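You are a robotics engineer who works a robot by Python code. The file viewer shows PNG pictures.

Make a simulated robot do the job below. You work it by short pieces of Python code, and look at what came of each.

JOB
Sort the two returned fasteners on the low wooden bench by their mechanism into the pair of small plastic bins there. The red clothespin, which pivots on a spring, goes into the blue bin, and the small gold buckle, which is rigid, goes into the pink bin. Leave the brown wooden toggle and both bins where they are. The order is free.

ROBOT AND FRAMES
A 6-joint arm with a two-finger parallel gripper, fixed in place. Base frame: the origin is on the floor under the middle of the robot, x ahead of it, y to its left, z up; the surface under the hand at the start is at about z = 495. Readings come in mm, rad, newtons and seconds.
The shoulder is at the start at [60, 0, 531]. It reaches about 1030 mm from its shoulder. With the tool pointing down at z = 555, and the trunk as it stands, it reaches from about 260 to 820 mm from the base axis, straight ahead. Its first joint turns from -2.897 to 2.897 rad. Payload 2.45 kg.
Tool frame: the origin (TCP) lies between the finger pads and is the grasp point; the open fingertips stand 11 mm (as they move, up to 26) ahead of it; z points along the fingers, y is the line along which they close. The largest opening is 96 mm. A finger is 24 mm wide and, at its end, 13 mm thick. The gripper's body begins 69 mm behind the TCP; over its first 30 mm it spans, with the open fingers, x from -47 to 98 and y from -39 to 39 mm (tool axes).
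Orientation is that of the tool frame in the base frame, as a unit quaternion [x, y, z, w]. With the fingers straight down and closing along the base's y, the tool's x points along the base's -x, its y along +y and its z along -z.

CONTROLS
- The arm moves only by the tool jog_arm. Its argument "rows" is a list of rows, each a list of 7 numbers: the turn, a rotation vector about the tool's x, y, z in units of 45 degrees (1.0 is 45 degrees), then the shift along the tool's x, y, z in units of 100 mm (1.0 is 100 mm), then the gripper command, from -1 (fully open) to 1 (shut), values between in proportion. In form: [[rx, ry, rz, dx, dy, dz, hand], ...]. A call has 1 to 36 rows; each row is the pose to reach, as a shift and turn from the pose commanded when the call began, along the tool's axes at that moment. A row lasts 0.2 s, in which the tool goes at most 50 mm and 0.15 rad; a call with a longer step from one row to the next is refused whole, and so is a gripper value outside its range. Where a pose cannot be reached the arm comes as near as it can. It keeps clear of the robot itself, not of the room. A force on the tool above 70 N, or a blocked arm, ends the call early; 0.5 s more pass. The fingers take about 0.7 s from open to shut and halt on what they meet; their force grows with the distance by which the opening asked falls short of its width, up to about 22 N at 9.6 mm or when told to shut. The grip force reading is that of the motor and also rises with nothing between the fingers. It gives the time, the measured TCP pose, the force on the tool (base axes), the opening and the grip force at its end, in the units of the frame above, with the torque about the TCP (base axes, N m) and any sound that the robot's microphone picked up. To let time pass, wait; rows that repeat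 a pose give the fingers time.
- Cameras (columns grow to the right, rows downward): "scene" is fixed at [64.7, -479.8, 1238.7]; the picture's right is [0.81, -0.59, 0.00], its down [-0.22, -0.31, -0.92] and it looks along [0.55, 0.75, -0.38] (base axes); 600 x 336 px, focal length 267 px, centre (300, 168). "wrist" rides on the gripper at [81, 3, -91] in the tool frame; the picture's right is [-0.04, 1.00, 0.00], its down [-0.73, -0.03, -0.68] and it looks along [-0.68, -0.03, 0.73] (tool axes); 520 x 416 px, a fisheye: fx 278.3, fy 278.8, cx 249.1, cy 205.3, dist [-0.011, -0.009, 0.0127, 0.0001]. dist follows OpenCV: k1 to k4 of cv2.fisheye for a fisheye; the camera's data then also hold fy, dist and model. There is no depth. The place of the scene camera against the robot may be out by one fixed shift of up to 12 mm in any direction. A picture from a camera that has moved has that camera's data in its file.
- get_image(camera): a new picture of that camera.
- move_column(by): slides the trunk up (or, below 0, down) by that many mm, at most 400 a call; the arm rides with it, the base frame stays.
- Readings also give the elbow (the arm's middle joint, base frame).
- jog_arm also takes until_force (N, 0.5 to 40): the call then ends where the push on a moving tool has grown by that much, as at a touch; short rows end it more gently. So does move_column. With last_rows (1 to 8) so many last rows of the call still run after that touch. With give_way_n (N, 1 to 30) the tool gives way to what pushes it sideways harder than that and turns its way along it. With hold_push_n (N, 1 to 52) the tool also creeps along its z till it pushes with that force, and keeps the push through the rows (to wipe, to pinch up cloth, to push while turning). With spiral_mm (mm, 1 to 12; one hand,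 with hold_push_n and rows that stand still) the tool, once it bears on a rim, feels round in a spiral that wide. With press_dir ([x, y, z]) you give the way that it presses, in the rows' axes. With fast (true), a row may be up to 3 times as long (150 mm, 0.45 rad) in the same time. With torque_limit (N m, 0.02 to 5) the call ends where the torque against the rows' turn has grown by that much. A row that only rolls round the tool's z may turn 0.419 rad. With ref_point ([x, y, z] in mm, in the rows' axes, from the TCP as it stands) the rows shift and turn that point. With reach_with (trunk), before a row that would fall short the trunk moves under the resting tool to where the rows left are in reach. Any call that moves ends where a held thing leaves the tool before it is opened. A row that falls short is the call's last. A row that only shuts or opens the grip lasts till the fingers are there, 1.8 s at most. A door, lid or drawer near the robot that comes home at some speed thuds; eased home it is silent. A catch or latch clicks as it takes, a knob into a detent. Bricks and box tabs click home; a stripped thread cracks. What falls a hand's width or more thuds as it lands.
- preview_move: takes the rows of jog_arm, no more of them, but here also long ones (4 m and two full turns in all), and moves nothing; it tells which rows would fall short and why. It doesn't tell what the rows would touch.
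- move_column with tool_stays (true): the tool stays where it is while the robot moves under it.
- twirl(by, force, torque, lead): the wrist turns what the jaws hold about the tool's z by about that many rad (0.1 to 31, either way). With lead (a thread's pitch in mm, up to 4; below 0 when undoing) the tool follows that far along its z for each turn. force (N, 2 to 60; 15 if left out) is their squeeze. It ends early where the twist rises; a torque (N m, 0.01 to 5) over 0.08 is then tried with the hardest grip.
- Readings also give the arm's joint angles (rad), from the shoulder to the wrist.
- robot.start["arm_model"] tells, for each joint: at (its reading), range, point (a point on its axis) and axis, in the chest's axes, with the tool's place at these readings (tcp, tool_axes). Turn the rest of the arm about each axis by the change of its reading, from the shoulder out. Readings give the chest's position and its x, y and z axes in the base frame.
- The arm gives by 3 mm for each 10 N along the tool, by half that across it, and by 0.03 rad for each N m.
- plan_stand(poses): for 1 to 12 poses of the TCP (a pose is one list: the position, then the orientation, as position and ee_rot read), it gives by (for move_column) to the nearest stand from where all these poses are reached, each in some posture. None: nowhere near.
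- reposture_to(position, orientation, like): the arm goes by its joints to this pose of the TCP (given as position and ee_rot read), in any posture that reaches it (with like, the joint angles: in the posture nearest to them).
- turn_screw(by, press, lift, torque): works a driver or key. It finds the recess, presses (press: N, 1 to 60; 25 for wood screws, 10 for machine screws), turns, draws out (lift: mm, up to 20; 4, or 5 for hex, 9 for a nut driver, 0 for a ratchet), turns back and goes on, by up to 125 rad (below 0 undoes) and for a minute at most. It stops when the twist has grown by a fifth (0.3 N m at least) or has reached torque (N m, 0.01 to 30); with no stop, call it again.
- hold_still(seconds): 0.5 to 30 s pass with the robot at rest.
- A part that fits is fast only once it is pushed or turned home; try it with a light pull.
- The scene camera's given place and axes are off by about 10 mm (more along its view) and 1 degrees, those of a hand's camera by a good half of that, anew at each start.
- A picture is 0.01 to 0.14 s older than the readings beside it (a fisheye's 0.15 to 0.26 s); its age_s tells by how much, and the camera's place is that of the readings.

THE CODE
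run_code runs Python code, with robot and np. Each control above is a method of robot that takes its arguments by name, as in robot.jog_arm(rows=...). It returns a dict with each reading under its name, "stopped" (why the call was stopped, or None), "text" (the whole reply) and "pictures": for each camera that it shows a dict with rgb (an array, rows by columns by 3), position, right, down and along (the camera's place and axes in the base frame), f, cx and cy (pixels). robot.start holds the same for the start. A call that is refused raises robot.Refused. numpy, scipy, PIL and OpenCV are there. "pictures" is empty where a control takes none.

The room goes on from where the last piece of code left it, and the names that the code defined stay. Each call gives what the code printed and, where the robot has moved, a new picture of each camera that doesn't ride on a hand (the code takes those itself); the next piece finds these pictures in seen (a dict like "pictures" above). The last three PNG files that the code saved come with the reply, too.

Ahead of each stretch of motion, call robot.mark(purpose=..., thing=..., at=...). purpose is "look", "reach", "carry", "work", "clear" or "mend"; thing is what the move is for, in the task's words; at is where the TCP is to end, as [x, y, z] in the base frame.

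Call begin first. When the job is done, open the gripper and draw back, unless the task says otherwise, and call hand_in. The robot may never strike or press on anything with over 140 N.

Request:
begin()

```text
The code runs in /workdir/runs/start0.
time: 0.0
position: [297.9, 434.3, 819.4]
ee_rot: [0.0, 1.0, 0.001, -0.001]
contact_force: [-0.4, -0.3, -0.4]
ft_torque: [0.04, -0.02, 0.01]
opening: 95.9
gripper_force: 0.1
joint angles: [-1.072, 0.208, 0.0, 1.175, 0.0, 1.759, 1.072]
elbow: [119.5, 107.1, 930.0]
trunk travel left (down, up): [-66.0, 84.0]
chest position: [-0.4, -0.7, 532.5]
chest axes: [[1.0, 0.0002, 0.0], [-0.0002, 1.0, -0.0003], [0.0, 0.0003, 1.0]]
at 0 s; pictures: scene
```

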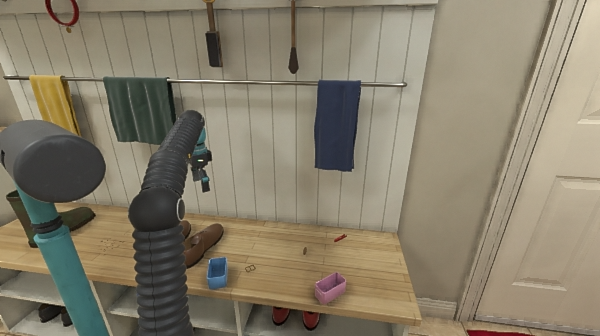

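```python
from PIL import Image
import cv2, json
print({k:v for k,v in robot.start.items() if k not in ('pictures',)})
s=robot.get_image(camera='scene'); w=robot.get_image(camera='wrist')
S0=s['pictures']['scene']; W0=w['pictures']['wrist']
for P in (S0,W0): print({k:v for k,v in P.items() if k!='rgb'})
Image.fromarray(S0['rgb']).crop((170,200,430,336)).resize((1300,680),Image.BICUBIC).save('s.png')
Image.fromarray(W0['rgb']).resize((1040,832),Image.BICUBIC).save('w.png')
```

```text
{'stopped': None, 'text': 'time: 0.0\nposition: [297.9, 434.3, 819.4]\nee_rot: [0.0, 1.0, 0.001, -0.001]\ncontact_force: [-0.4, -0.3, -0.4]\nft_torque: [0.04, -0.02, 0.01]\nopening: 95.9\ngripper_force: 0.1\njoint angles: [-1.072, 0.208, 0.0, 1.175, 0.0, 1.759, 1.072]\nelbow: [119.5, 107.1, 930.0]\ntrunk travel left (down, up): [-66.0, 84.0]\nchest position: [-0.4, -0.7, 532.5]\nchest axes: [[1.0, 0.0002, 0.0], [-0.0002, 1.0, -0.0003], [0.0, 0.0003, 1.0]]', 'time': 0.0, 'position': [297.9, 434.3, 819.4], 'ee_rot': [0.0, 1.0, 0.001, -0.001], 'contact_force': [-0.4, -0.3, -0.4], 'ft_torque': [0.04, -0.02, 0.01], 'opening': 95.9, 'gripper_force': 0.1, 'joint angles': [-1.072, 0.208, 0.0, 1.175, 0.0, 1.759, 1.072], 'elbow': [119.5, 107.1, 930.0], 'trunk travel left (down, up)': [-66.0, 84.0], 'chest position': [-0.4, -0.7, 532.5], 'chest axes': [[1.0, 0.0002, 0.0], [-0.0002, 1.0, -0.0003], [0.0, 0.0003, 1.0]], 'arm_model': {'at': [-1.07163, 0.20787, 0.0, 1.17408, 0.0, 1.75982, 1.07146], 'range': [[-2.86234, 2.86234], [-1.46608, 2.05949], [0.0, 0.0], [0.03491, 2.56563], [-2.86234, 2.86234], [-2.00713, 2.00713], [-3.00197, 3.00197]], 'point': [[60.0, -0.1, -174.9], [60.0, -0.1, 0.1], [72.3, 22.4, 122.2], [119.8, 109.5, 398.9], [174.0, 208.8, 461.3], [296.7, 434.0, 510.5], [296.8, 434.0, 440.5]],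 'axis': [[0.0, 0.0003, -1.0], [-0.878, 0.4787, 0.0001], [0.0, 0.0, 0.0], [-0.878, 0.4787, 0.0001], [0.4701, 0.8623, 0.1881], [-0.878, 0.4787, 0.0001], [0.0001, 0.0003, -1.0]], 'slides': [False, False, False, False, False, False, False], 'tcp': [296.8, 434.1, 288.9], 'tool_axes': [[-1.0, -0.0001, -0.0001], [-0.0001, 1.0, 0.0003], [0.0001, 0.0003, -1.0]]}}
{'position': array([  64.7, -479.8, 1238.7]), 'right': array([ 0.8078, -0.5895,  0.    ]), 'down': array([-0.2248, -0.3081, -0.9244]), 'along': array([ 0.545 ,  0.7467, -0.3814]), 'f': 267.0, 'cx': 300.0, 'cy': 168.0, 'age_s': 0.138}
{'position': array([215.4, 440. , 909.7]), 'right': array([ 3.860e-02,  9.992e-01, -5.000e-04]), 'down': array([ 0.7333, -0.0279,  0.6793]), 'along': array([ 0.6789, -0.0266, -0.7338]), 'f': 278.3, 'cx': 249.1, 'cy': 205.3, 'fy': 278.8, 'dist': array([-0.011 , -0.009 ,  0.0127,  0.0001]), 'model': 'fisheye', 'age_s': 0.194}
at 0 s; pictures: s.png, w.png
```

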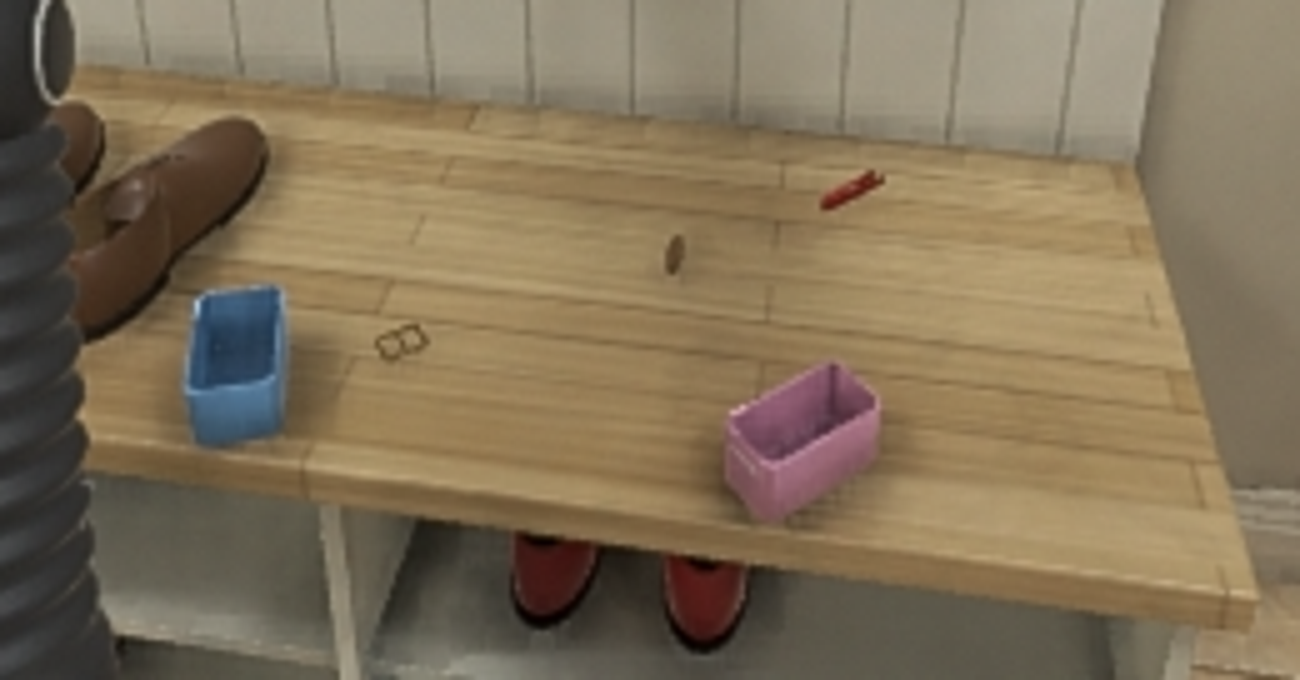

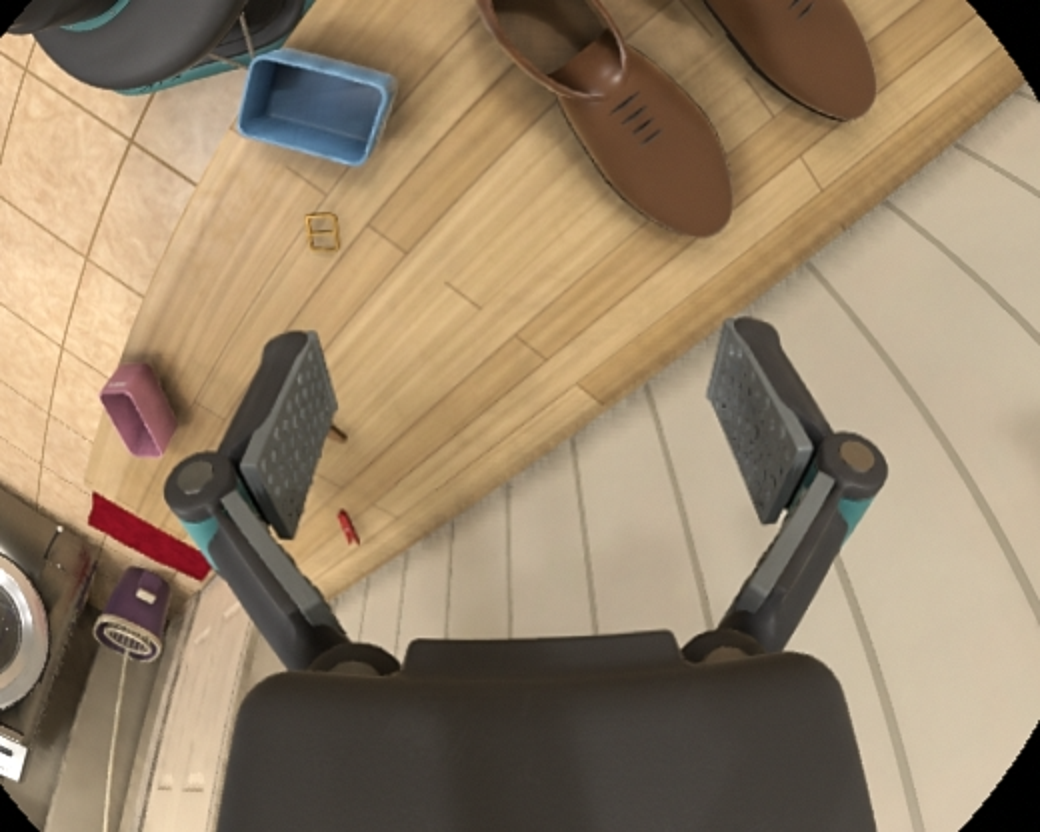

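```python
from scipy.spatial.transform import Rotation as Rot
def ray(P,u,v):
    if P.get('model')=='fisheye':
        K=np.array([[P['f'],0,P['cx']],[0,P['fy'],P['cy']],[0,0,1.]])
        xd=(u-P['cx'])/P['f']; yd=(v-P['cy'])/P['fy']; td=np.hypot(xd,yd); th=td; k=P['dist']
        for _ in range(30):
            th=td/(1+k[0]*th**2+k[1]*th**4+k[2]*th**6+k[3]*th**8)
        d=np.array([xd/td*np.sin(th),yd/td*np.sin(th),np.cos(th)]) if td>1e-9 else np.array([0,0,1.])
    else:
        d=np.array([(u-P['cx'])/P['f'],(v-P['cy'])/P['f'],1.])
    r=d[0]*np.array(P['right'])+d[1]*np.array(P['down'])+d[2]*np.array(P['along'])
    return r/np.linalg.norm(r)
def onz(P,u,v,z):
    r=ray(P,u,v); p=np.array(P['position']); return p+r*(z-p[2])/r[2]
def proj(P,X):
    d=np.array(X,float)-np.array(P['position'])
    c=np.array([d@P['right'],d@P['down'],d@P['along']])
    if P.get('model')=='fisheye':
        r=np.hypot(c[0],c[1]); th=np.arctan2(r,c[2]); k=P['dist']
        td=th*(1+k[0]*th**2+k[1]*th**4+k[2]*th**6+k[3]*th**8)
        return np.array([P['cx']+P['f']*td*c[0]/r,P['cy']+P['fy']*td*c[1]/r])
    return np.array([P['cx']+P['f']*c[0]/c[2],P['cy']+P['f']*c[1]/c[2]])
def tri(obs):
    A=np.zeros((3,3));b=np.zeros(3)
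    for P,u,v in obs:
        r=ray(P,u,v);M=np.eye(3)-np.outer(r,r);A+=M;b+=M@np.array(P['position'])
    X=np.linalg.solve(A,b)
    return X,[np.linalg.norm(np.cross(X-np.array(P['position']),ray(P,u,v))) for P,u,v in obs]
def zoom(P,box,k,name):
    im=Image.fromarray(P['rgb']).crop(box); im.resize((im.width*k,im.height*k),Image.BICUBIC).save(name)
np.set_printoptions(precision=1,suppress=True)
sc=lambda x,y:(170+x/5-.5,200+y/5-.5)
wc=lambda x,y:(x/2-.5,y/2-.5)
for n,a,b in [('buckle',sc(401,342),wc(323,231)),('pin',sc(852,190),wc(348,527)),('toggle',sc(675,255),wc(335,430))]:
    print(n,tri([(S0,*a),(W0,*b)]),onz(S0,*a,498),onz(W0,*b,498))
print('blue rim')
for a,b in [(sc(193,293),wc(396,78)),(sc(285,286),wc(362,167)),(sc(281,380),wc(236,132)),(sc(186,393),wc(255,48))]:
    print(tri([(S0,*a),(W0,*b)]))
print('pink')
for a in [sc(728,415),sc(835,362),sc(880,400),sc(772,465)]:
    print(onz(S0,*a,545))
print('wall/bench')
for a in [sc(300,92),sc(700,120),sc(1135,162),sc(1255,598),sc(305,458)]:
    print(onz(S0,*a,495))
for b in [wc(950,145),wc(640,385),wc(420,545)]: print(onz(W0,*b,495))
zoom(W0,(100,10,220,140),8,'a.png'); zoom(W0,(140,230,210,290),12,'b.png'); zoom(S0,(235,225,355,310),10,'c.png')
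```

```text
buckle (array([387.4, 286.1, 490.3]), [np.float64(4.636194247797879), np.float64(4.636194247797842)]) [379.1 276.4 498. ] [389.2 288.3 498. ]
pin (array([797. , 216.6, 492.7]), [np.float64(3.0232283209674744), np.float64(3.0232283209676236)]) [787.8 209.  498. ] [794.7 218.7 498. ]
toggle (array([619.5, 244.4, 489. ]), [np.float64(4.109659535605682), np.float64(4.109659535605521)]) [607.9 232.6 498. ] [616.4 247.8 498. ]
blue rim
(array([260.9, 372.3, 540.3]), [np.float64(3.617023429533723), np.float64(3.617023429533745)])
(array([321.2, 341.4, 538.9]), [np.float64(4.212978507088558), np.float64(4.212978507088643)])
(array([281.6, 252.3, 537.9]), [np.float64(3.156951096885128), np.float64(3.156951096885248)])
(array([224. , 278.7, 538.1]), [np.float64(3.0803546505346238), np.float64(3.0803546505345465)])
pink
[505.5  38.6 545. ]
[596.3  31.5 545. ]
[596.9 -11.9 545. ]
[502.3 -10.  545. ]
wall/bench
[453.5 653.9 495. ]
[748.1 378.2 495. ]
[1031.2   87.8  495. ]
[ 707.9 -228.   495. ]
[277.5 218.3 495. ]
[285.7 846.5 495. ]
[568.5 566.2 495. ]
[840.  308.6 495. ]
at 0 s; pictures: a.png, b.png, c.png
```

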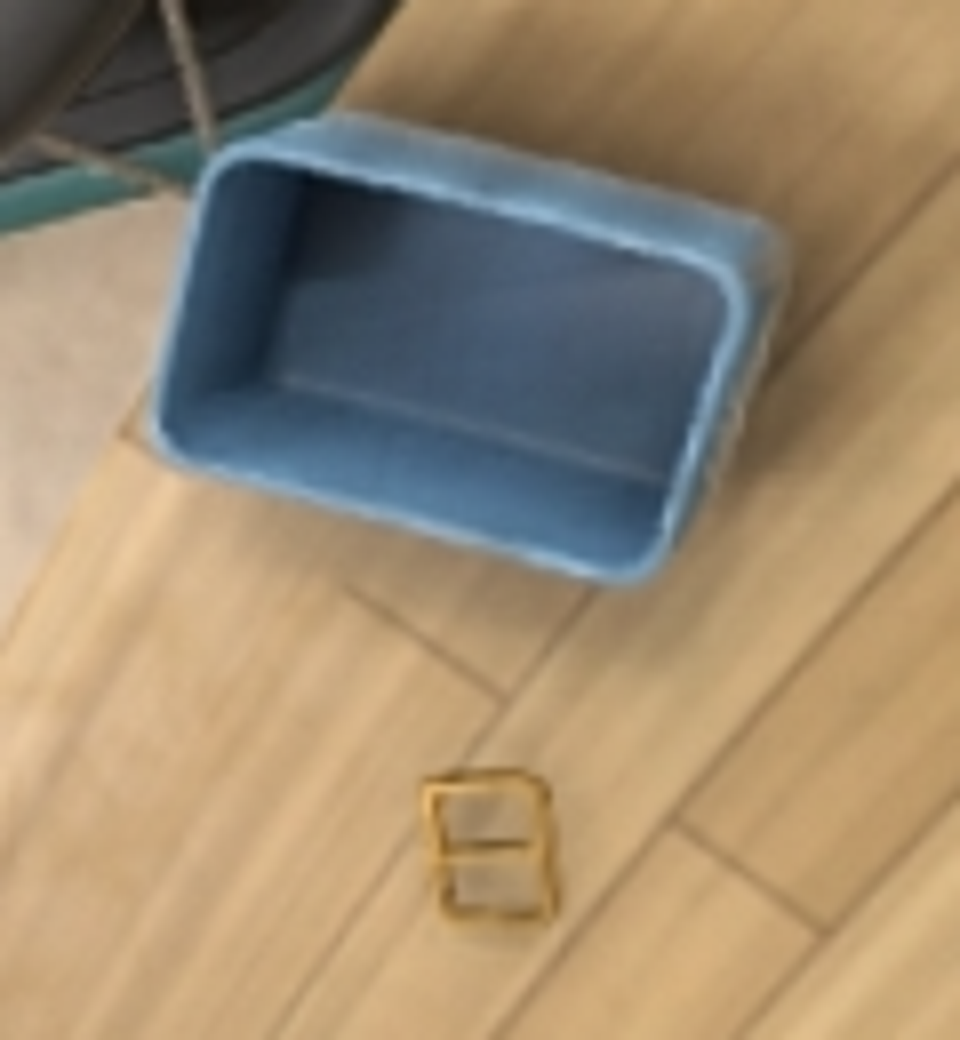

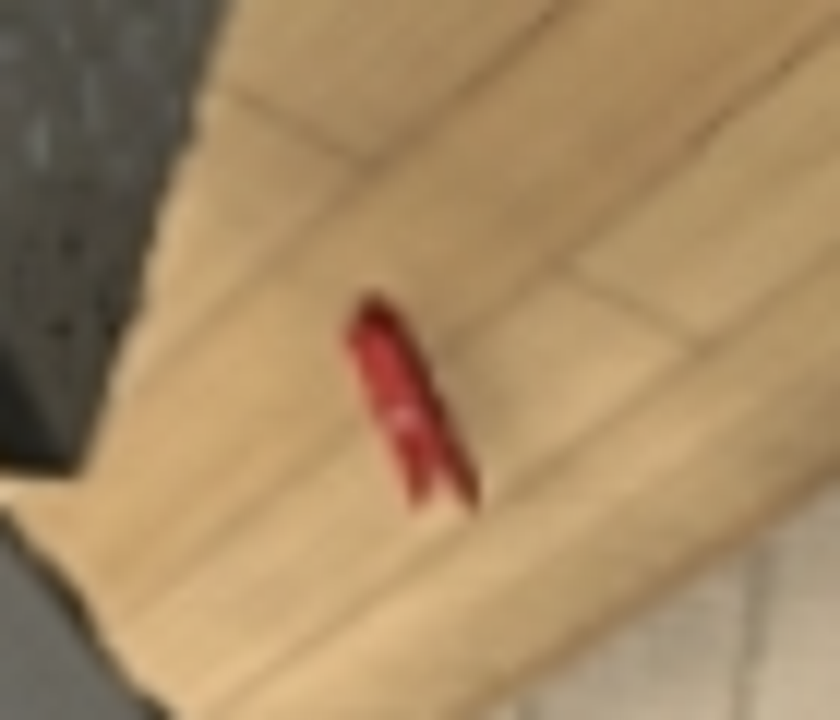

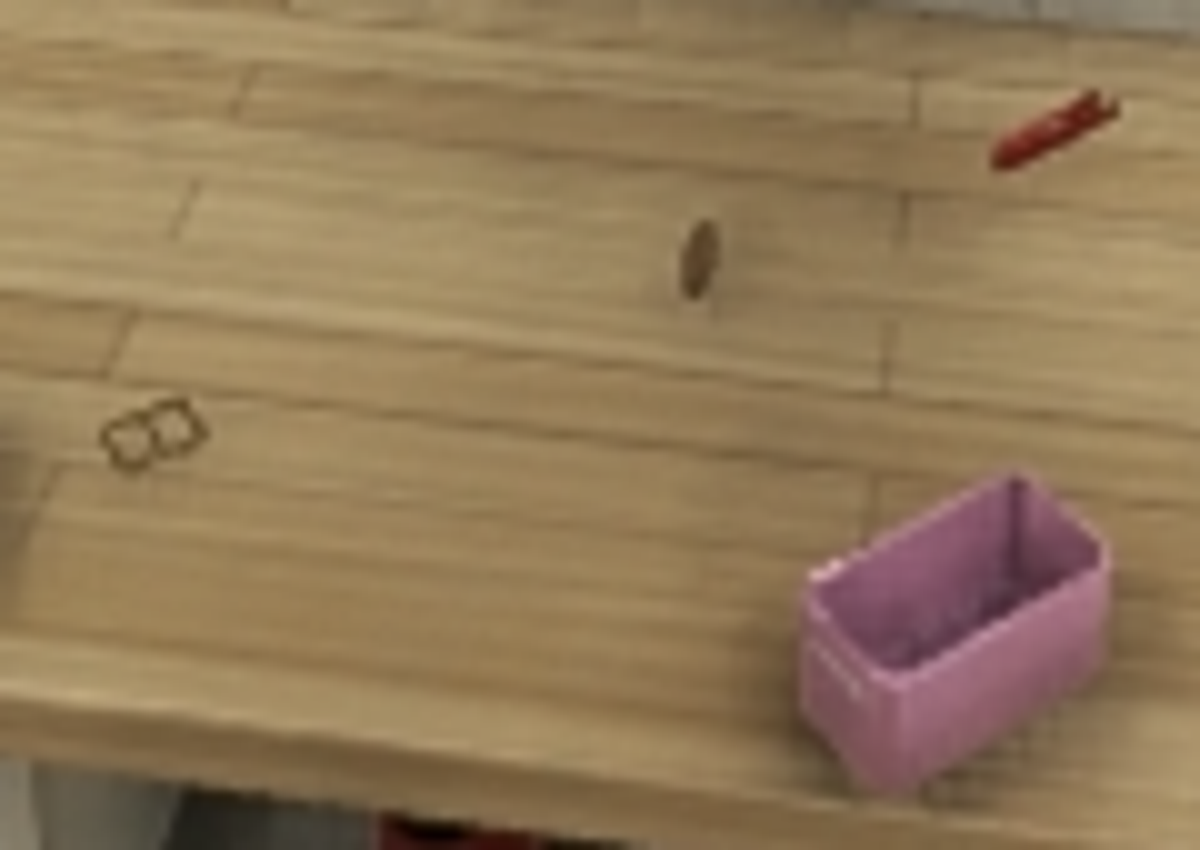

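```python
ac=lambda x,y:(100+x/8-.5,10+y/8-.5)
C=np.array([onz(W0,*ac(*p),497) for p in [(425,783),(540,775),(556,915),(447,915)]]);print(C,C.mean(0))
d=(C[2]+C[3]-C[0]-C[1])/2; e=(C[1]+C[2]-C[0]-C[3])/2
print(d,np.degrees(np.arctan2(d[1],d[0])),e,np.degrees(np.arctan2(e[1],e[0])))
bc=lambda x,y:(140+x/12-.5,230+y/12-.5)
print([onz(W0,*bc(*p),500) for p in [(365,312),(418,505),(472,505)]])
cc=lambda x,y:(235+x/10-.5,225+y/10-.5)
print([onz(S0,*cc(*p),493) for p in [(995,163),(1098,95),(1118,108)]])
print([onz(S0,*cc(*p),490) for p in [(100,432),(183,398),(208,432),(125,472)]])
print([onz(W0,*ac(*p),541) for p in [(215,145),(755,275),(650,590),(140,450)]])

def Rtool(yaw=0,lean=0):
    # yaw (deg) about base z; lean (deg): fingers point outward along heading
    return Rot.from_euler('z',yaw,degrees=True)*Rot.from_euler('y',-lean,degrees=True)*Rot.from_quat([0,1,0,0])
print(Rtool(0,15).as_matrix().round(2).tolist())
cmd={'p':np.array(robot.start['position']),'R':Rot.from_quat(robot.start['ee_rot']),'g':-1.0}
G=lambda mm:1-2*mm/96
def row(p,R,g):
    Ri=cmd['R'].inv()
    return [*map(float,(Ri*R).as_rotvec()/(np.pi/4)),*map(float,Ri.apply(np.array(p)-cmd['p'])/100),float(g)]
for lean in (0,10,15):
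    print(lean,robot.preview_move(rows=[row([389,288,600],Rtool(),0),row([389,288,520],Rtool(),0),row([560,20,600],Rtool(),0),row([560,20,535],Rtool(),0),row([740,200,590],Rtool(0,lean),0),row([790,218,520],Rtool(0,lean),0),row([272,311,600],Rtool(67),0),row([272,311,530],Rtool(67),0)])['text'])
```

```text
[[374.1 276.2 497. ]
 [375.4 301.1 497. ]
 [407.5 298.6 497. ]
 [404.9 274.6 497. ]] [390.5 287.6 497. ]
[31.4 -2.1  0. ] -3.7630410803963548 [ 1.9 24.5  0. ] 85.50915800171288
[array([759.3, 218.5, 500. ]), array([832.6, 211.7, 500. ]), array([832.2, 224.8, 500. ])]
[array([755.2, 212. , 493. ]), array([827. , 220.5, 493. ]), array([827.4, 208.1, 493. ])]
[array([366.8, 297.4, 490. ]), array([401. , 295.1, 490. ]), array([400.4, 272.8, 490. ]), array([365.4, 272.6, 490. ])]
[array([232.6, 277.5, 541. ]), array([271.3, 366.5, 541. ]), array([325.4, 341.7, 541. ]), array([284.4, 252.4, 541. ])]
[[-0.97, 0.0, 0.26], [0.0, 1.0, 0.0], [-0.26, 0.0, -0.97]]
0 every row is in reach
10 every row is in reach
15 every row is in reach
at 0 s; pictures: scene
```

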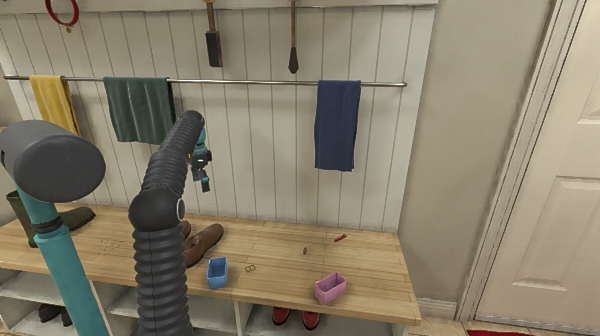

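```python
from scipy.spatial.transform import Slerp
from scipy.interpolate import CubicSpline
def ease(t): return 0.5-0.5*np.cos(np.pi*t)
def bez(pts,n=400):
    pts=np.array(pts,float); t=np.linspace(0,1,n)[:,None,None]; Q=np.repeat(pts[None],n,0)
    while Q.shape[1]>1: Q=Q[:,:-1]*(1-t)+Q[:,1:]*t
    return Q[:,0]
def plan(ctrl,R=None,g=None,step=35,rot_span=(0,1),nmin=3):
    R=cmd['R'] if R is None else R; g=cmd['g'] if g is None else g
    c=bez([cmd['p']]+list(ctrl)); s=np.r_[0,np.cumsum(np.linalg.norm(np.diff(c,axis=0),axis=1))]; L=max(s[-1],1e-6)
    ang=(cmd['R'].inv()*R).magnitude()
    n=int(max(nmin,np.ceil(L*np.pi/2/step),np.ceil(ang*np.pi/2/0.13/(rot_span[1]-rot_span[0]))))
    sl=Slerp([0,1],Rot.concatenate([cmd['R'],R])); out=[]
    for i in range(1,n+1):
        u=ease(i/n); p=np.array([np.interp(u*L,s,c[:,k]) for k in range(3)])
        ur=float(np.clip((u-rot_span[0])/(rot_span[1]-rot_span[0]),0,1))
        out.append((p,sl(ur),cmd['g']+(g-cmd['g'])*min(1,u*1.15)))
    return out
def run(path,**kw):
    r=robot.jog_arm(rows=[row(*q) for q in path],**kw)
    if r['stopped']: cmd.update(p=np.array(r['position']),R=path[-1][1],g=path[-1][2])
    else: cmd.update(p=np.array(path[-1][0]),R=path[-1][1],g=path[-1][2])
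    print(r['text']); return r
def wrist(name='w.png'):
    P=robot.get_image(camera='wrist')['pictures']['wrist']
    Image.fromarray(P['rgb']).resize((1040,832),Image.BICUBIC).save(name); return P
robot.mark(purpose='reach',thing='small gold buckle',at=[390,288,570])
r=run(plan([[385,295,700],[390,288,570]],Rtool(-4),G(48),step=45))
W1=wrist()
print(proj(W1,[390.5,287.6,497]))
```

```text
time: 2.9
position: [390.7, 288.8, 570.6]
ee_rot: [0.033, 0.999, 0.0, 0.002]
contact_force: [0.2, 1.2, -0.6]
ft_torque: [0.02, -0.01, -0.02]
opening: 46.8
gripper_force: 0.0
joint angles: [-0.719, 0.099, 0.0, 1.972, -0.003, 1.068, 0.787]
elbow: [123.5, 53.8, 940.5]
joints allow a turn about the tool's z of: [2.094, -3.665]
trunk travel left (down, up): [-66.0, 84.0]
chest position: [-0.4, -0.8, 532.5]
chest axes: [[1.0, 0.0, -0.0001], [0.0, 1.0, -0.0002], [0.0001, 0.0002, 1.0]]
[246.5 128.2]
at 3 s; pictures: scene, w.png
```

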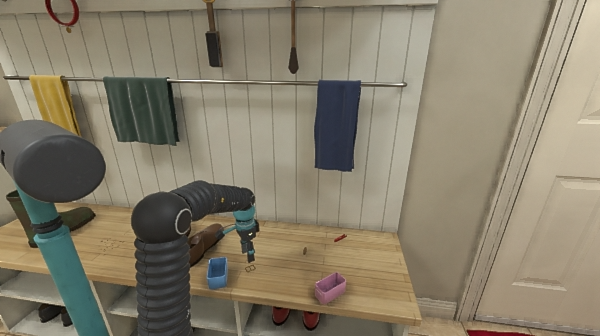

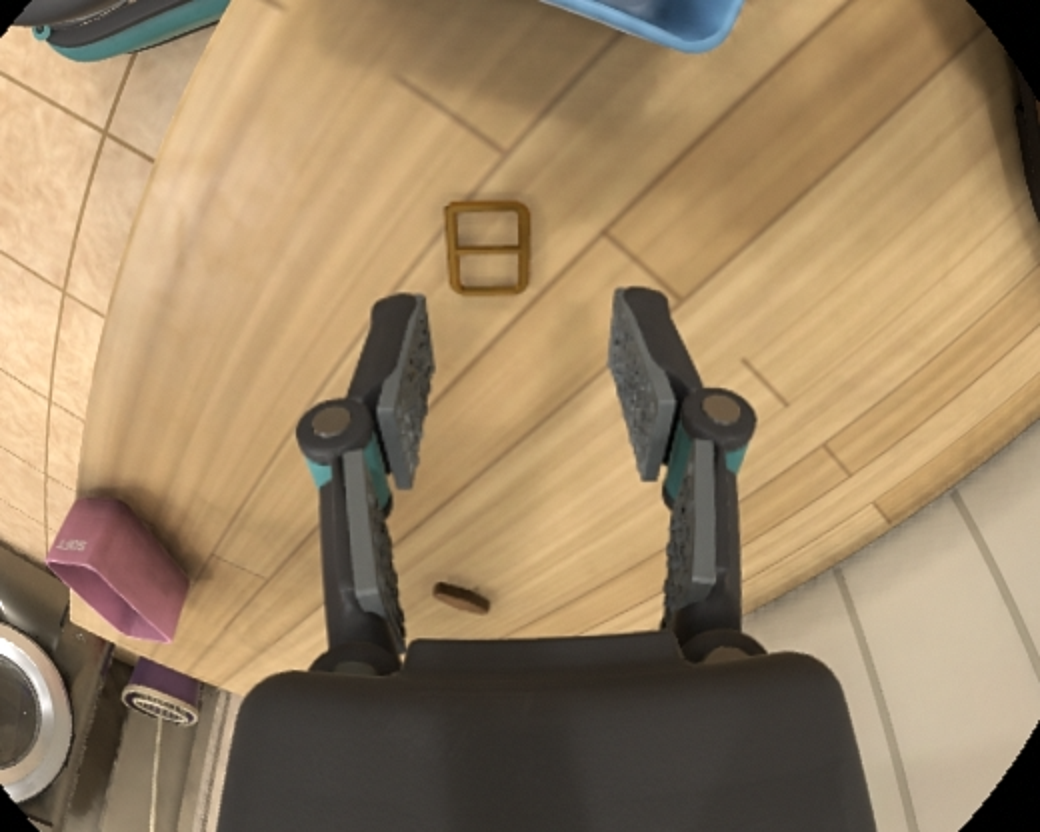

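```python
zoom(W1,(170,85,350,255),6,'a.png'); zoom(W0,(110,150,420,280),4,'b.png')
for z in (490,494,498):
    C=np.array([onz(W1,*wc(*p),z) for p in [(445,202),(530,200),(528,294),(451,296)]]);print(C,C.mean(0))
print(tri([(W0,*ac(492,847)),(W1,*wc(488.5,249))]))
print('floor marks',tri([(W0,*ac(510,698)),(W1,*wc(505,152))]),tri([(W0,*ac(677,823)),(W1,*wc(606,232))]),tri([(W0,*ac(829,933)),(W1,*wc(680,301))]))
def toolcam(P,r):
    R=Rot.from_quat(r['ee_rot']).inv(); Q=dict(P)
    Q['position']=R.apply(P['position']-np.array(r['position']))
    for k in ('right','down','along'): Q[k]=R.apply(P[k])
    return Q
T1=toolcam(W1,r); print(T1['position'],T1['right']*100,T1['down']*100,T1['along']*100)
for o,zs in ((95.9,[11]),(46.8,[20,23,26])):
  for z in zs:
    print(o,z,[ (proj(T1,[x,s*o/2,z])+.5)*2 for s in (-1,1) for x in (12,-12)])
```

```text
[[371.9 273.8 490. ]
 [374.2 300.9 490. ]
 [409.8 297.5 490. ]
 [407.6 270.3 490. ]] [390.9 285.6 490. ]
[[370.4 274.4 494. ]
 [372.7 300.9 494. ]
 [407.4 297.5 494. ]
 [405.3 271.  494. ]] [388.9 285.9 494. ]
[[368.9 274.9 498. ]
 [371.1 300.8 498. ]
 [405.  297.5 498. ]
 [402.9 271.6 498. ]] [387.  286.2 498. ]
(array([392.3, 285.4, 489.3]), [np.float64(1.1958040970697537), np.float64(1.1958040970699269)])
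floor marks (array([359.2, 294.9, 488.4]), [np.float64(1.5359895997077346), np.float64(1.53598959970774)]) (array([391.1, 325.7, 487.2]), [np.float64(1.9323883980772874), np.float64(1.9323883980773737)]) (array([420.8, 354.3, 486.3]), [np.float64(1.2036325862248056), np.float64(1.2036325862249437)])
[ 82.8   3.7 -89.4] [-4.  99.9 -0. ] [-73.4  -3.  -67.8] [-67.8  -2.7  73.5]
95.9 11 [array([290.4, 349.1]), array([315.5, 423.3]), array([704.4, 335.2]), array([686.6, 412.2])]
46.8 20 [array([396.7, 321. ]), array([410.7, 397.1]), array([595. , 314.1]), array([588.9, 391.6])]
46.8 23 [array([398.5, 314.1]), array([412. , 389.7]), array([593.2, 307.3]), array([587.5, 384.2])]
46.8 26 [array([400.3, 307.6]), array([413.3, 382.5]), array([591.5, 300.8]), array([586.2, 377.1])]
at 3 s; pictures: a.png, b.png
```

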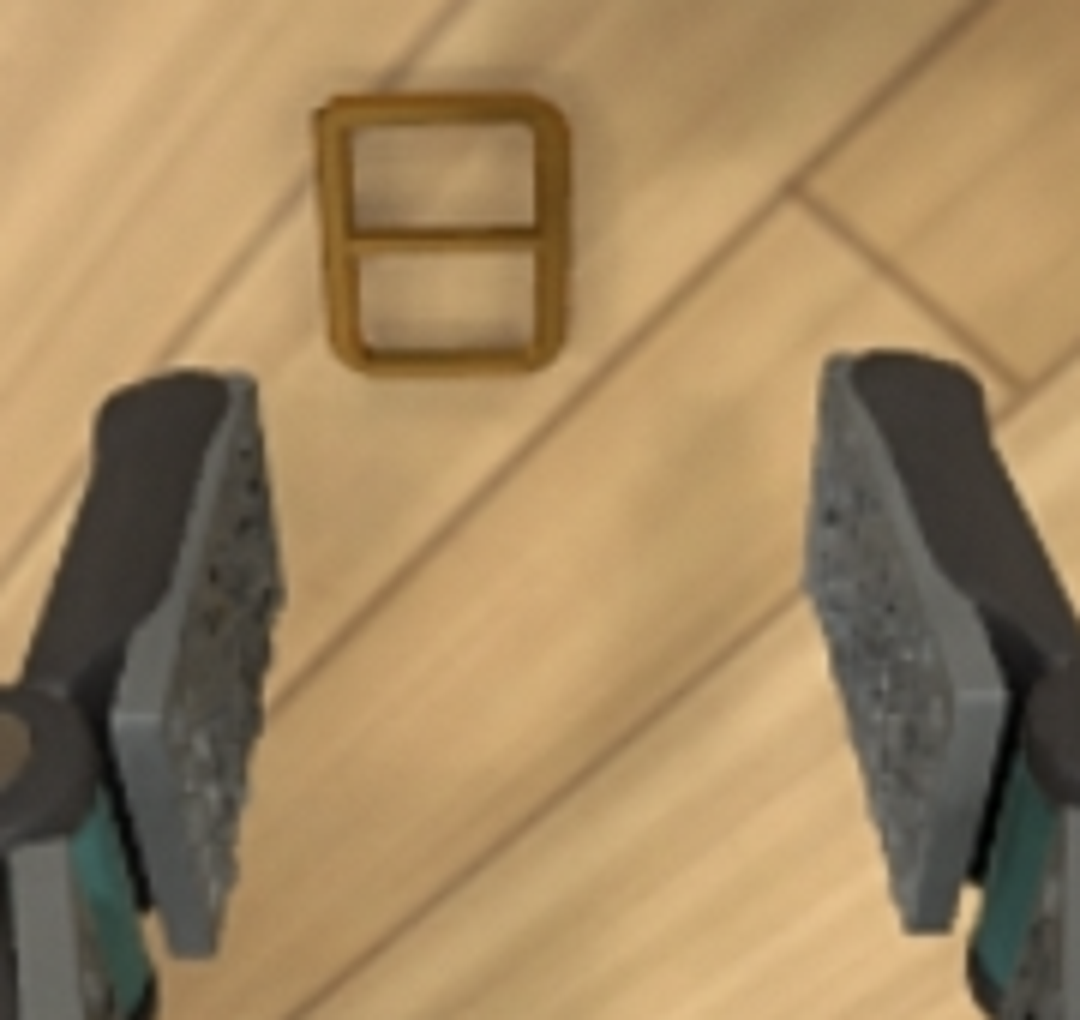

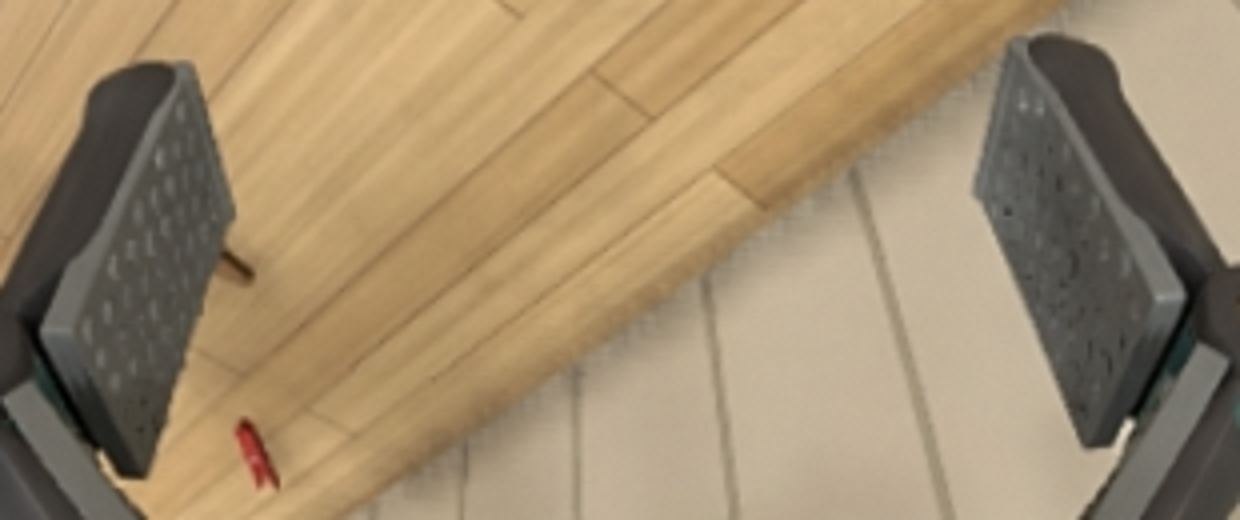

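```python
from scipy.optimize import least_squares
def projN(P,X):
    d=np.array(X,float)-np.array(P['position'])
    c=np.stack([d@P['right'],d@P['down'],d@P['along']],-1)
    if P.get('model')=='fisheye':
        r=np.hypot(c[...,0],c[...,1])+1e-9; th=np.arctan2(r,c[...,2]); k=P['dist']
        td=th*(1+k[0]*th**2+k[1]*th**4+k[2]*th**6+k[3]*th**8)
        return np.stack([P['cx']+P['f']*td*c[...,0]/r,P['cy']+P['fy']*td*c[...,1]/r],-1)
    return np.stack([P['cx']+P['f']*c[...,0]/c[...,2],P['cy']+P['f']*c[...,1]/c[...,2]],-1)
def ortho(P,x0,x1,y0,y1,z,k=1):
    X,Y=np.meshgrid(np.arange(x0,x1,1/k),np.arange(y0,y1,1/k),indexing='ij')
    uv=projN(P,np.stack([X,Y,np.full_like(X,z,dtype=float)],-1)).astype(np.float32)
    return cv2.remap(P['rgb'],uv[...,0],uv[...,1],cv2.INTER_CUBIC)
o0=ortho(W0,280,700,50,550,492,2);o1=ortho(W1,280,700,50,550,492,2)
Image.fromarray(o0).save('a.png');Image.fromarray(o1).save('b.png')
```

```text
at 3 s; pictures: a.png, b.png
```

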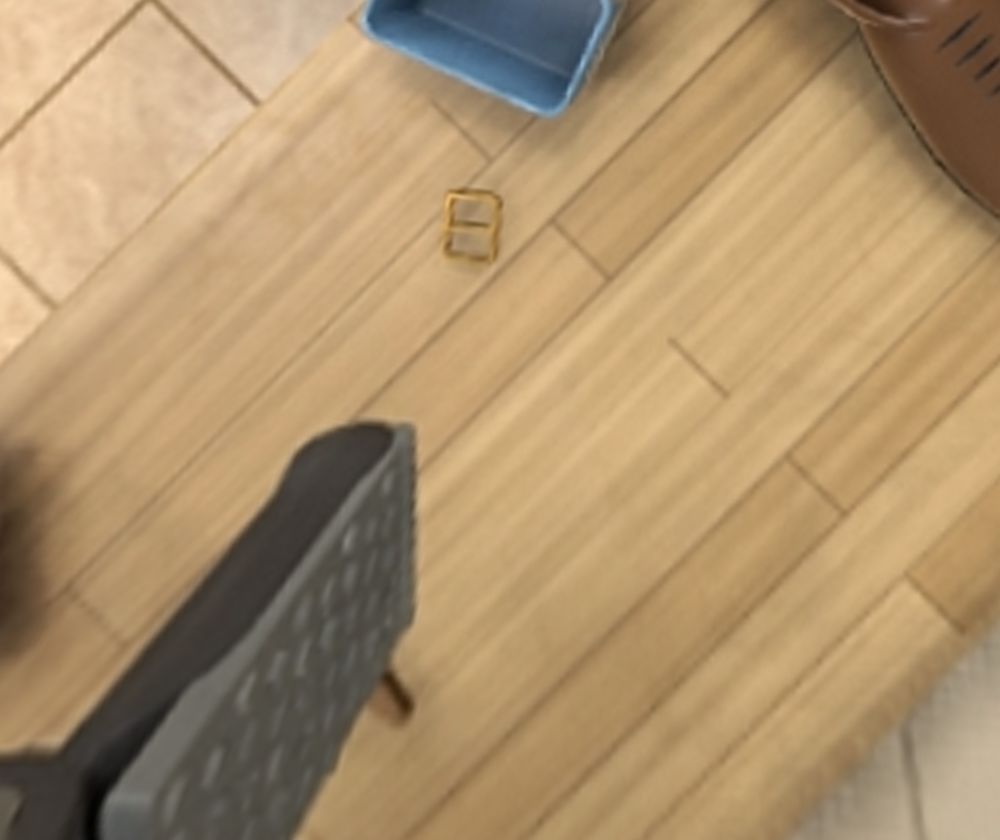

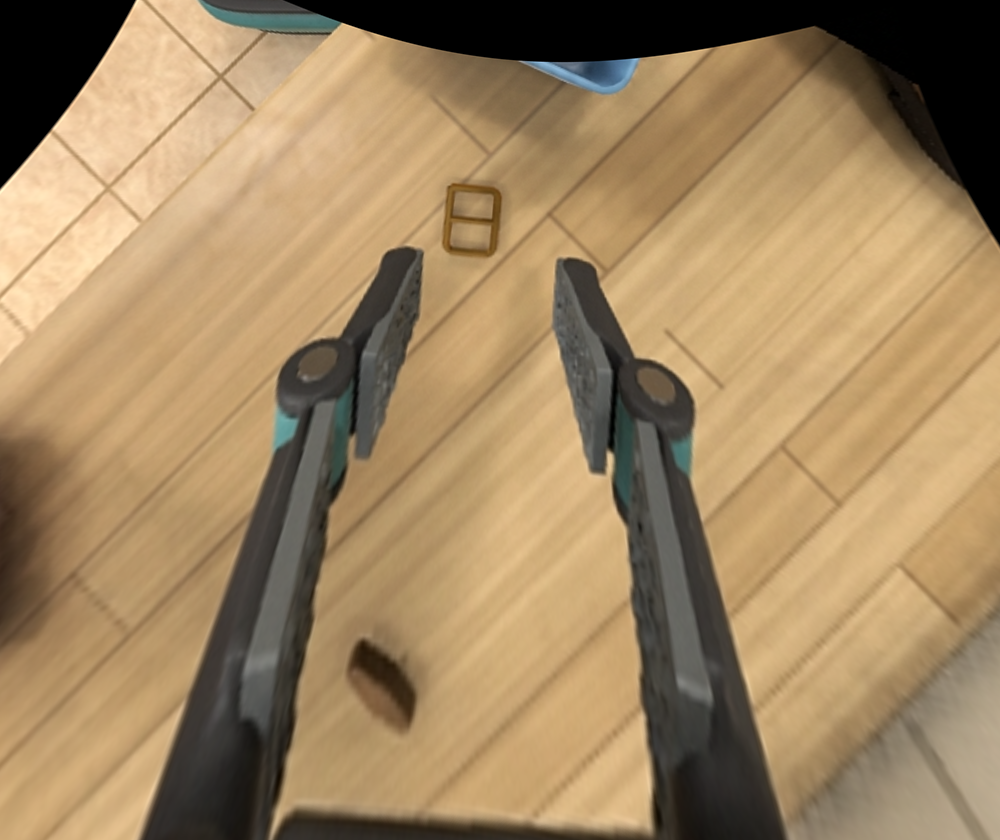

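```python
def corr(P,d):
    M=np.stack([P['right'],P['down'],P['along']],1); M2=M@Rot.from_rotvec(d[3:6]).as_matrix()
    Q=dict(P); Q['position']=np.array(P['position'])+M@d[:3]; Q['right'],Q['down'],Q['along']=M2.T; return Q
op=lambda P,c,r_:projN(P,[280+r_/2,50+c/2,492])
pairs=[((490,160),(490,154)),((555,222),(550,214)),((611,278),(606,271)),((671,340),(666,330)),((728,397),(723,387)),((789,457),(783,448)),((846,513),(840,505)),((907,574),(901,566)),((964,631),(959,623)),((68,592),(73,577)),((130,645),(128,635)),((432,103),(432,98))]
tracks=[[(W0,op(W0,*a)),(W1,op(W1,*b))] for a,b in pairs]
TC=dict(T1); TC['position']=np.array([81.,3,-91])
f1=lambda x,y:np.array([170+x/6-.5,85+y/6-.5]); f0=lambda x,y:np.array([110+x/4-.5,150+y/4-.5])
# (opening idx, side, xsign, back?, px)
F=[(1,-1,1,0,f1(254,374)),(1,-1,-1,0,f1(285,600)),(1,1,1,0,f1(828,355)),(1,1,-1,0,f1(805,583)),
   (1,-1,1,1,f1(162,718)),(1,-1,-1,1,f1(215,955)),(1,1,1,1,f1(955,695)),(1,1,-1,1,f1(905,930)),
   (0,-1,1,0,f0(190,62)),(0,-1,-1,0,f0(235,215)),(0,1,1,0,f0(1010,40)),(0,1,-1,0,f0(975,192)),
   (0,-1,1,1,f0(72,332)),(0,-1,-1,1,f0(146,478)),(0,1,1,1,f0(1160,298)),(0,1,-1,1,f0(1087,447))]
zprior=[495,5]
def res(x):
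    d=x[:6]; zb,w,L,z0,z1,do=x[6:12]; out=[]
    T=corr(TC,d)
    for oi,s,xs,b,px in F:
        out+=list((projN(T,[xs*w/2,s*((95.9,46.8)[oi]+do)/2,(z0,z1)[oi]-b*L])-px)/0.7)
    for i,t in enumerate(tracks):
        X=[*x[12+2*i:14+2*i],zb]
        for P,px in t: out+=list((projN(corr(P,d),X)-px)/0.6)
    out+=list(d[:3]/4)+list(d[3:]/0.01)+[(zb-zprior[0])/zprior[1],(z0-11)/1,do/1]
    return np.array(out)
def fit():
    x0=np.r_[np.zeros(6),493,22,40,11,23,0,np.concatenate([onz(t[0][0],*t[0][1],493)[:2] for t in tracks])]
    s=least_squares(res,x0,loss='soft_l1',x_scale='jac'); sd=np.sqrt(np.diag(np.linalg.inv(s.jac.T@s.jac)))
    print(s.x[:3],np.degrees(s.x[3:6]),s.x[6:12],'sd',sd[:3],np.degrees(sd[3:6]),sd[6:12],'rms',np.sqrt(np.mean(s.fun**2))); return s
sol=fit(); D=sol.x[:6]; zb=sol.x[6]; print(sol.fun)
Wc=corr(W1,D)
C=np.array([onz(Wc,*f1(*p),zb+2) for p in [(312,95),(572,90),(565,376),(333,380)]]);print(C,C.mean(0))
d=(C[2]+C[3]-C[0]-C[1])/2; e=(C[1]+C[2]-C[0]-C[3])/2
print(d,np.degrees(np.arctan2(d[1],d[0])),e,np.degrees(np.arctan2(e[1],e[0])))
```

```text
[-5.2  3.6 -0.1] [ 0.7 -0.1 -0. ] [489.2  22.9  42.1  11.   24.9   1.4] sd [0.4 0.8 1.8] [0.1 0.1 0.1] [1.8 0.4 0.7 1.  1.1 1.1] rms 0.9791547032834238
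[-1.6  0.  -1.6 -1.2  1.9  0.4  2.3 -0.9  2.5 -0.2  2.7  0.5 -1.5 -0.2
 -1.2  1.5 -1.2  0.6 -2.  -1.4  3.1 -0.3  2.7 -1.2  0.3 -0.5  1.1  0.7
 -1.5 -0.1 -1.1  1.5  1.4 -0.1 -0.3  0.  -0.5 -0.3  0.2  0.1 -0.1  0.4
  0.1 -0.2 -0.  -0.4  0.   0.2  0.1 -0.1 -0.1  0.1 -0.2  0.3  0.1 -0.1
 -0.3  0.6  0.2 -0.3 -0.3  0.6  0.2 -0.3 -0.2  0.5  0.1 -0.3  0.  -0.8
 -0.1  0.6 -0.8  0.   0.4 -0.   1.  -0.2 -0.2  0.1 -1.3  0.9 -0.   1.3
 -0.2 -0.1 -1.2 -0.   1.4]
[[371.7 267.8 491.2]
 [374.2 295.6 491.2]
 [410.1 291.9 491.2]
 [407.7 264.6 491.2]] [390.9 280.  491.2]
[36.  -3.4  0. ] -5.456187899818831 [ 2.5 27.5  0. ] 84.79908211088795
at 3 s; pictures: none, as the robot has not moved
```

```python
robot.mark(purpose='reach',thing='small gold buckle',at=[390.5,280,517])
r=run(plan([[390,280,550],[390,279.5,527]],Rtool(-5.3),G(42),step=20))
W2=wrist(); zoom(W2,(170,85,350,255),6,'a.png')
Image.fromarray(ortho(W2,280,700,50,550,492,2)).save('b.png')
```

```text
time: 4.0
position: [391.0, 279.6, 528.0]
ee_rot: [0.045, 0.999, 0.0, 0.001]
contact_force: [0.3, 0.5, 0.1]
ft_torque: [0.01, 0.01, 0.04]
opening: 41.4
gripper_force: 0.1
joint angles: [-0.702, 0.133, 0.0, 2.053, -0.002, 0.956, 0.796]
elbow: [129.9, 61.2, 937.5]
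joints allow a turn about the tool's z of: [2.094, -3.665]
trunk travel left (down, up): [-66.0, 84.0]
chest position: [-0.4, -0.7, 532.5]
chest axes: [[1.0, 0.0, -0.0001], [0.0, 1.0, -0.0003], [0.0001, 0.0003, 1.0]]
at 4 s; pictures: scene, w.png, a.png, b.png
```

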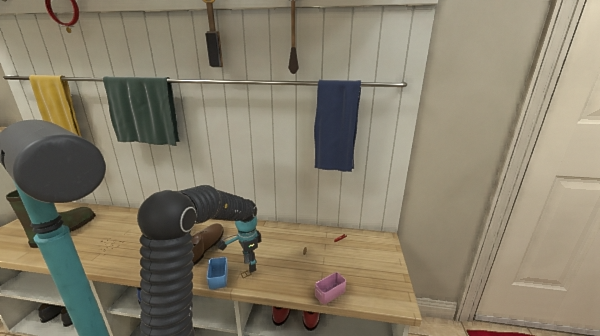

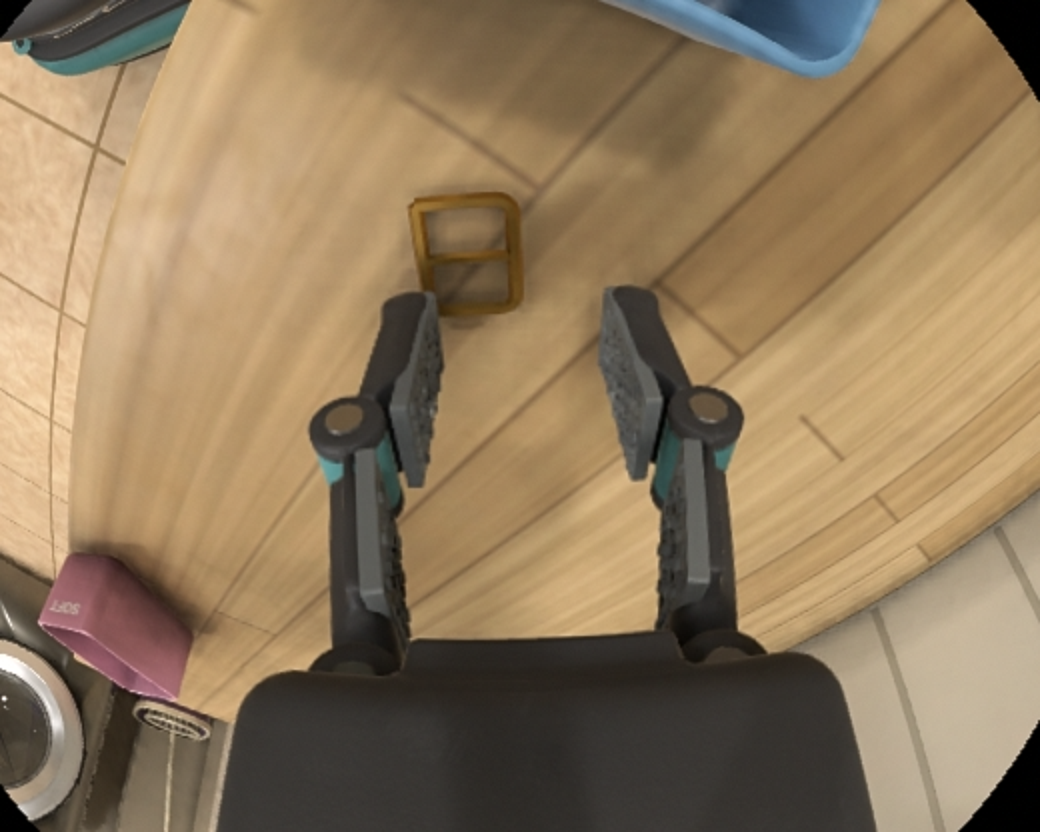

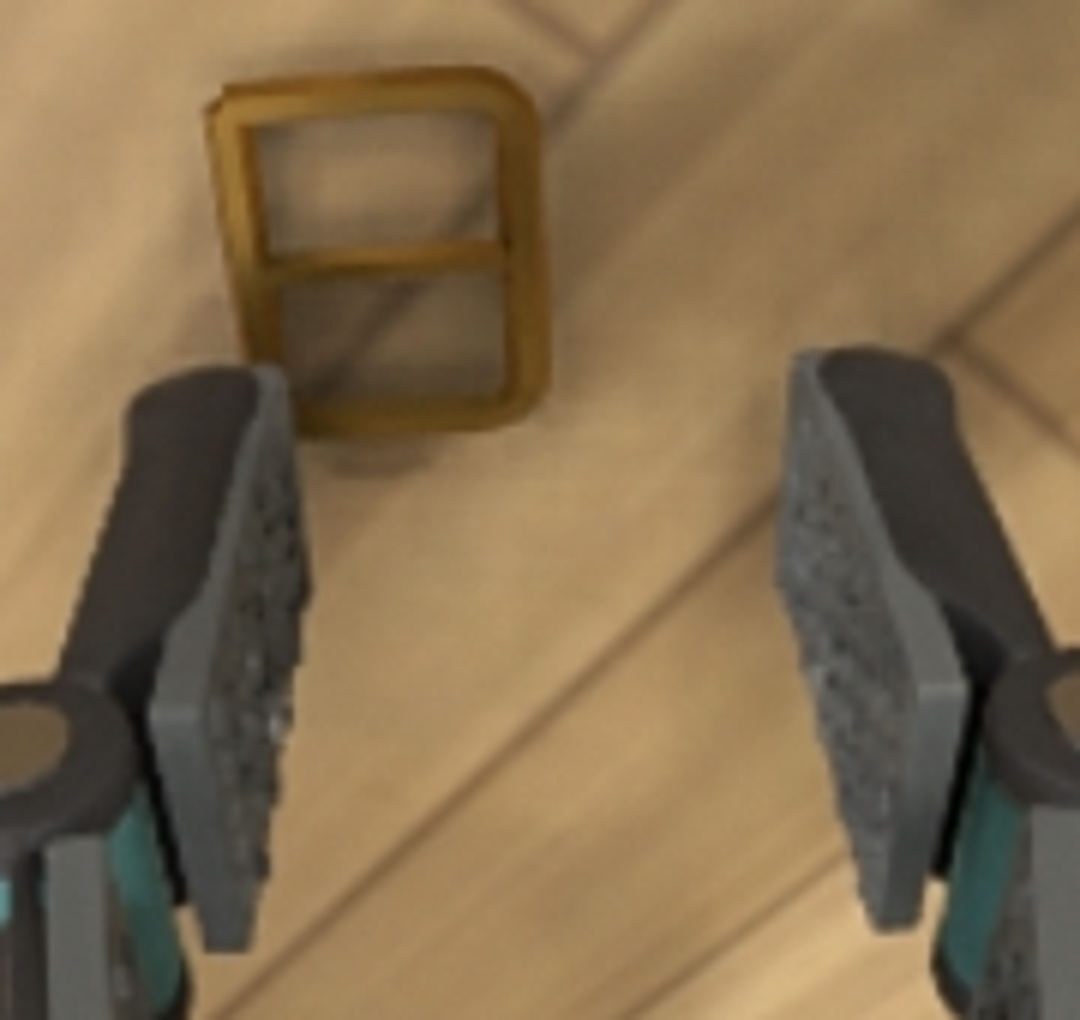

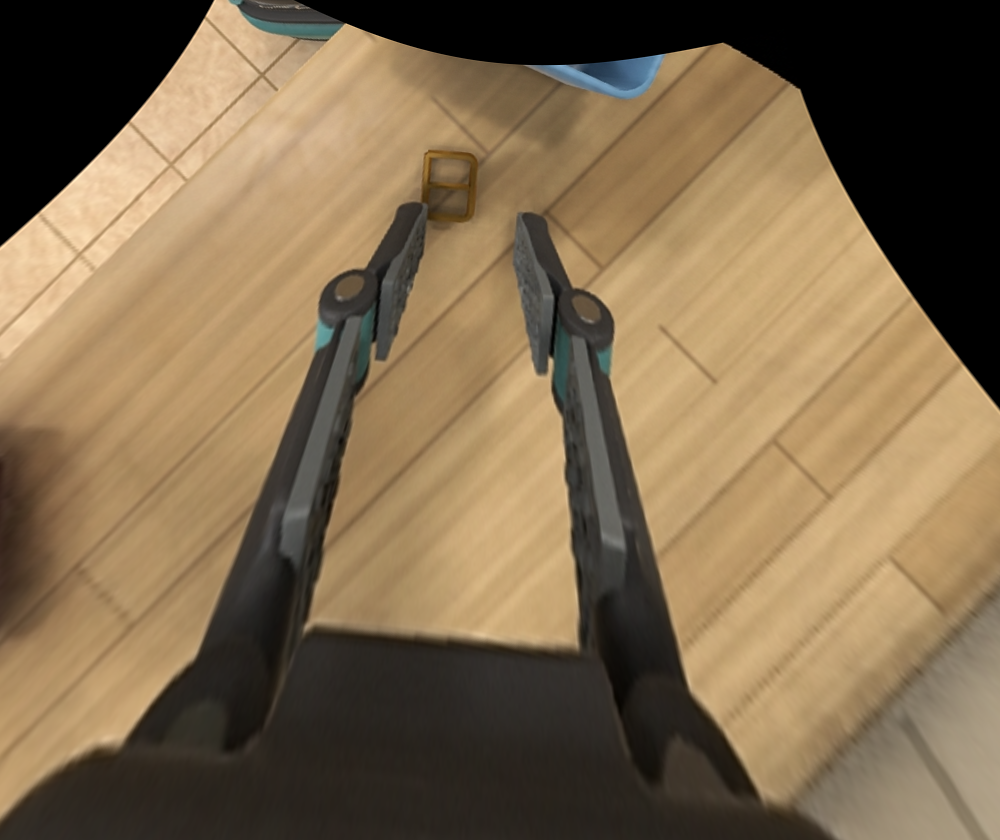

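```python
W3=wrist()
p2=[(488,153),(547,211),(602,267),(660,326),(717,382),(775,441),(831,497),(890,560),(947,613),(79,567),(133,624),(432,97)]
for t,p in zip(tracks,p2): t.append((W2,op(W2,*p)))
sol=fit(); D=sol.x[:6]; zb=sol.x[6]
Wc=corr(W3,D)
o=ortho(Wc,340,420,230,310,zb+2.5,10); Image.fromarray(o).save('a.png')
S1=robot.get_image(camera='scene')['pictures']['scene']
im=np.vstack([S0['rgb'][220:320,190:370],S1['rgb'][220:320,190:370]]);Image.fromarray(im).resize((900,1000),Image.BICUBIC).save('b.png')
print(np.abs(W3['rgb'].astype(int)-W2['rgb']).mean())
```

```text
[-5.4  3.6 -0.5] [ 0.7 -0.  -0.1] [487.1  23.   42.2  11.   24.9   1.6] sd [0.4 0.8 1.9] [0.1 0.1 0.1] [1.9 0.4 0.7 1.  1.1 1.1] rms 1.0595758350418658
2.016740631163708
at 4 s; pictures: w.png, a.png, b.png
```

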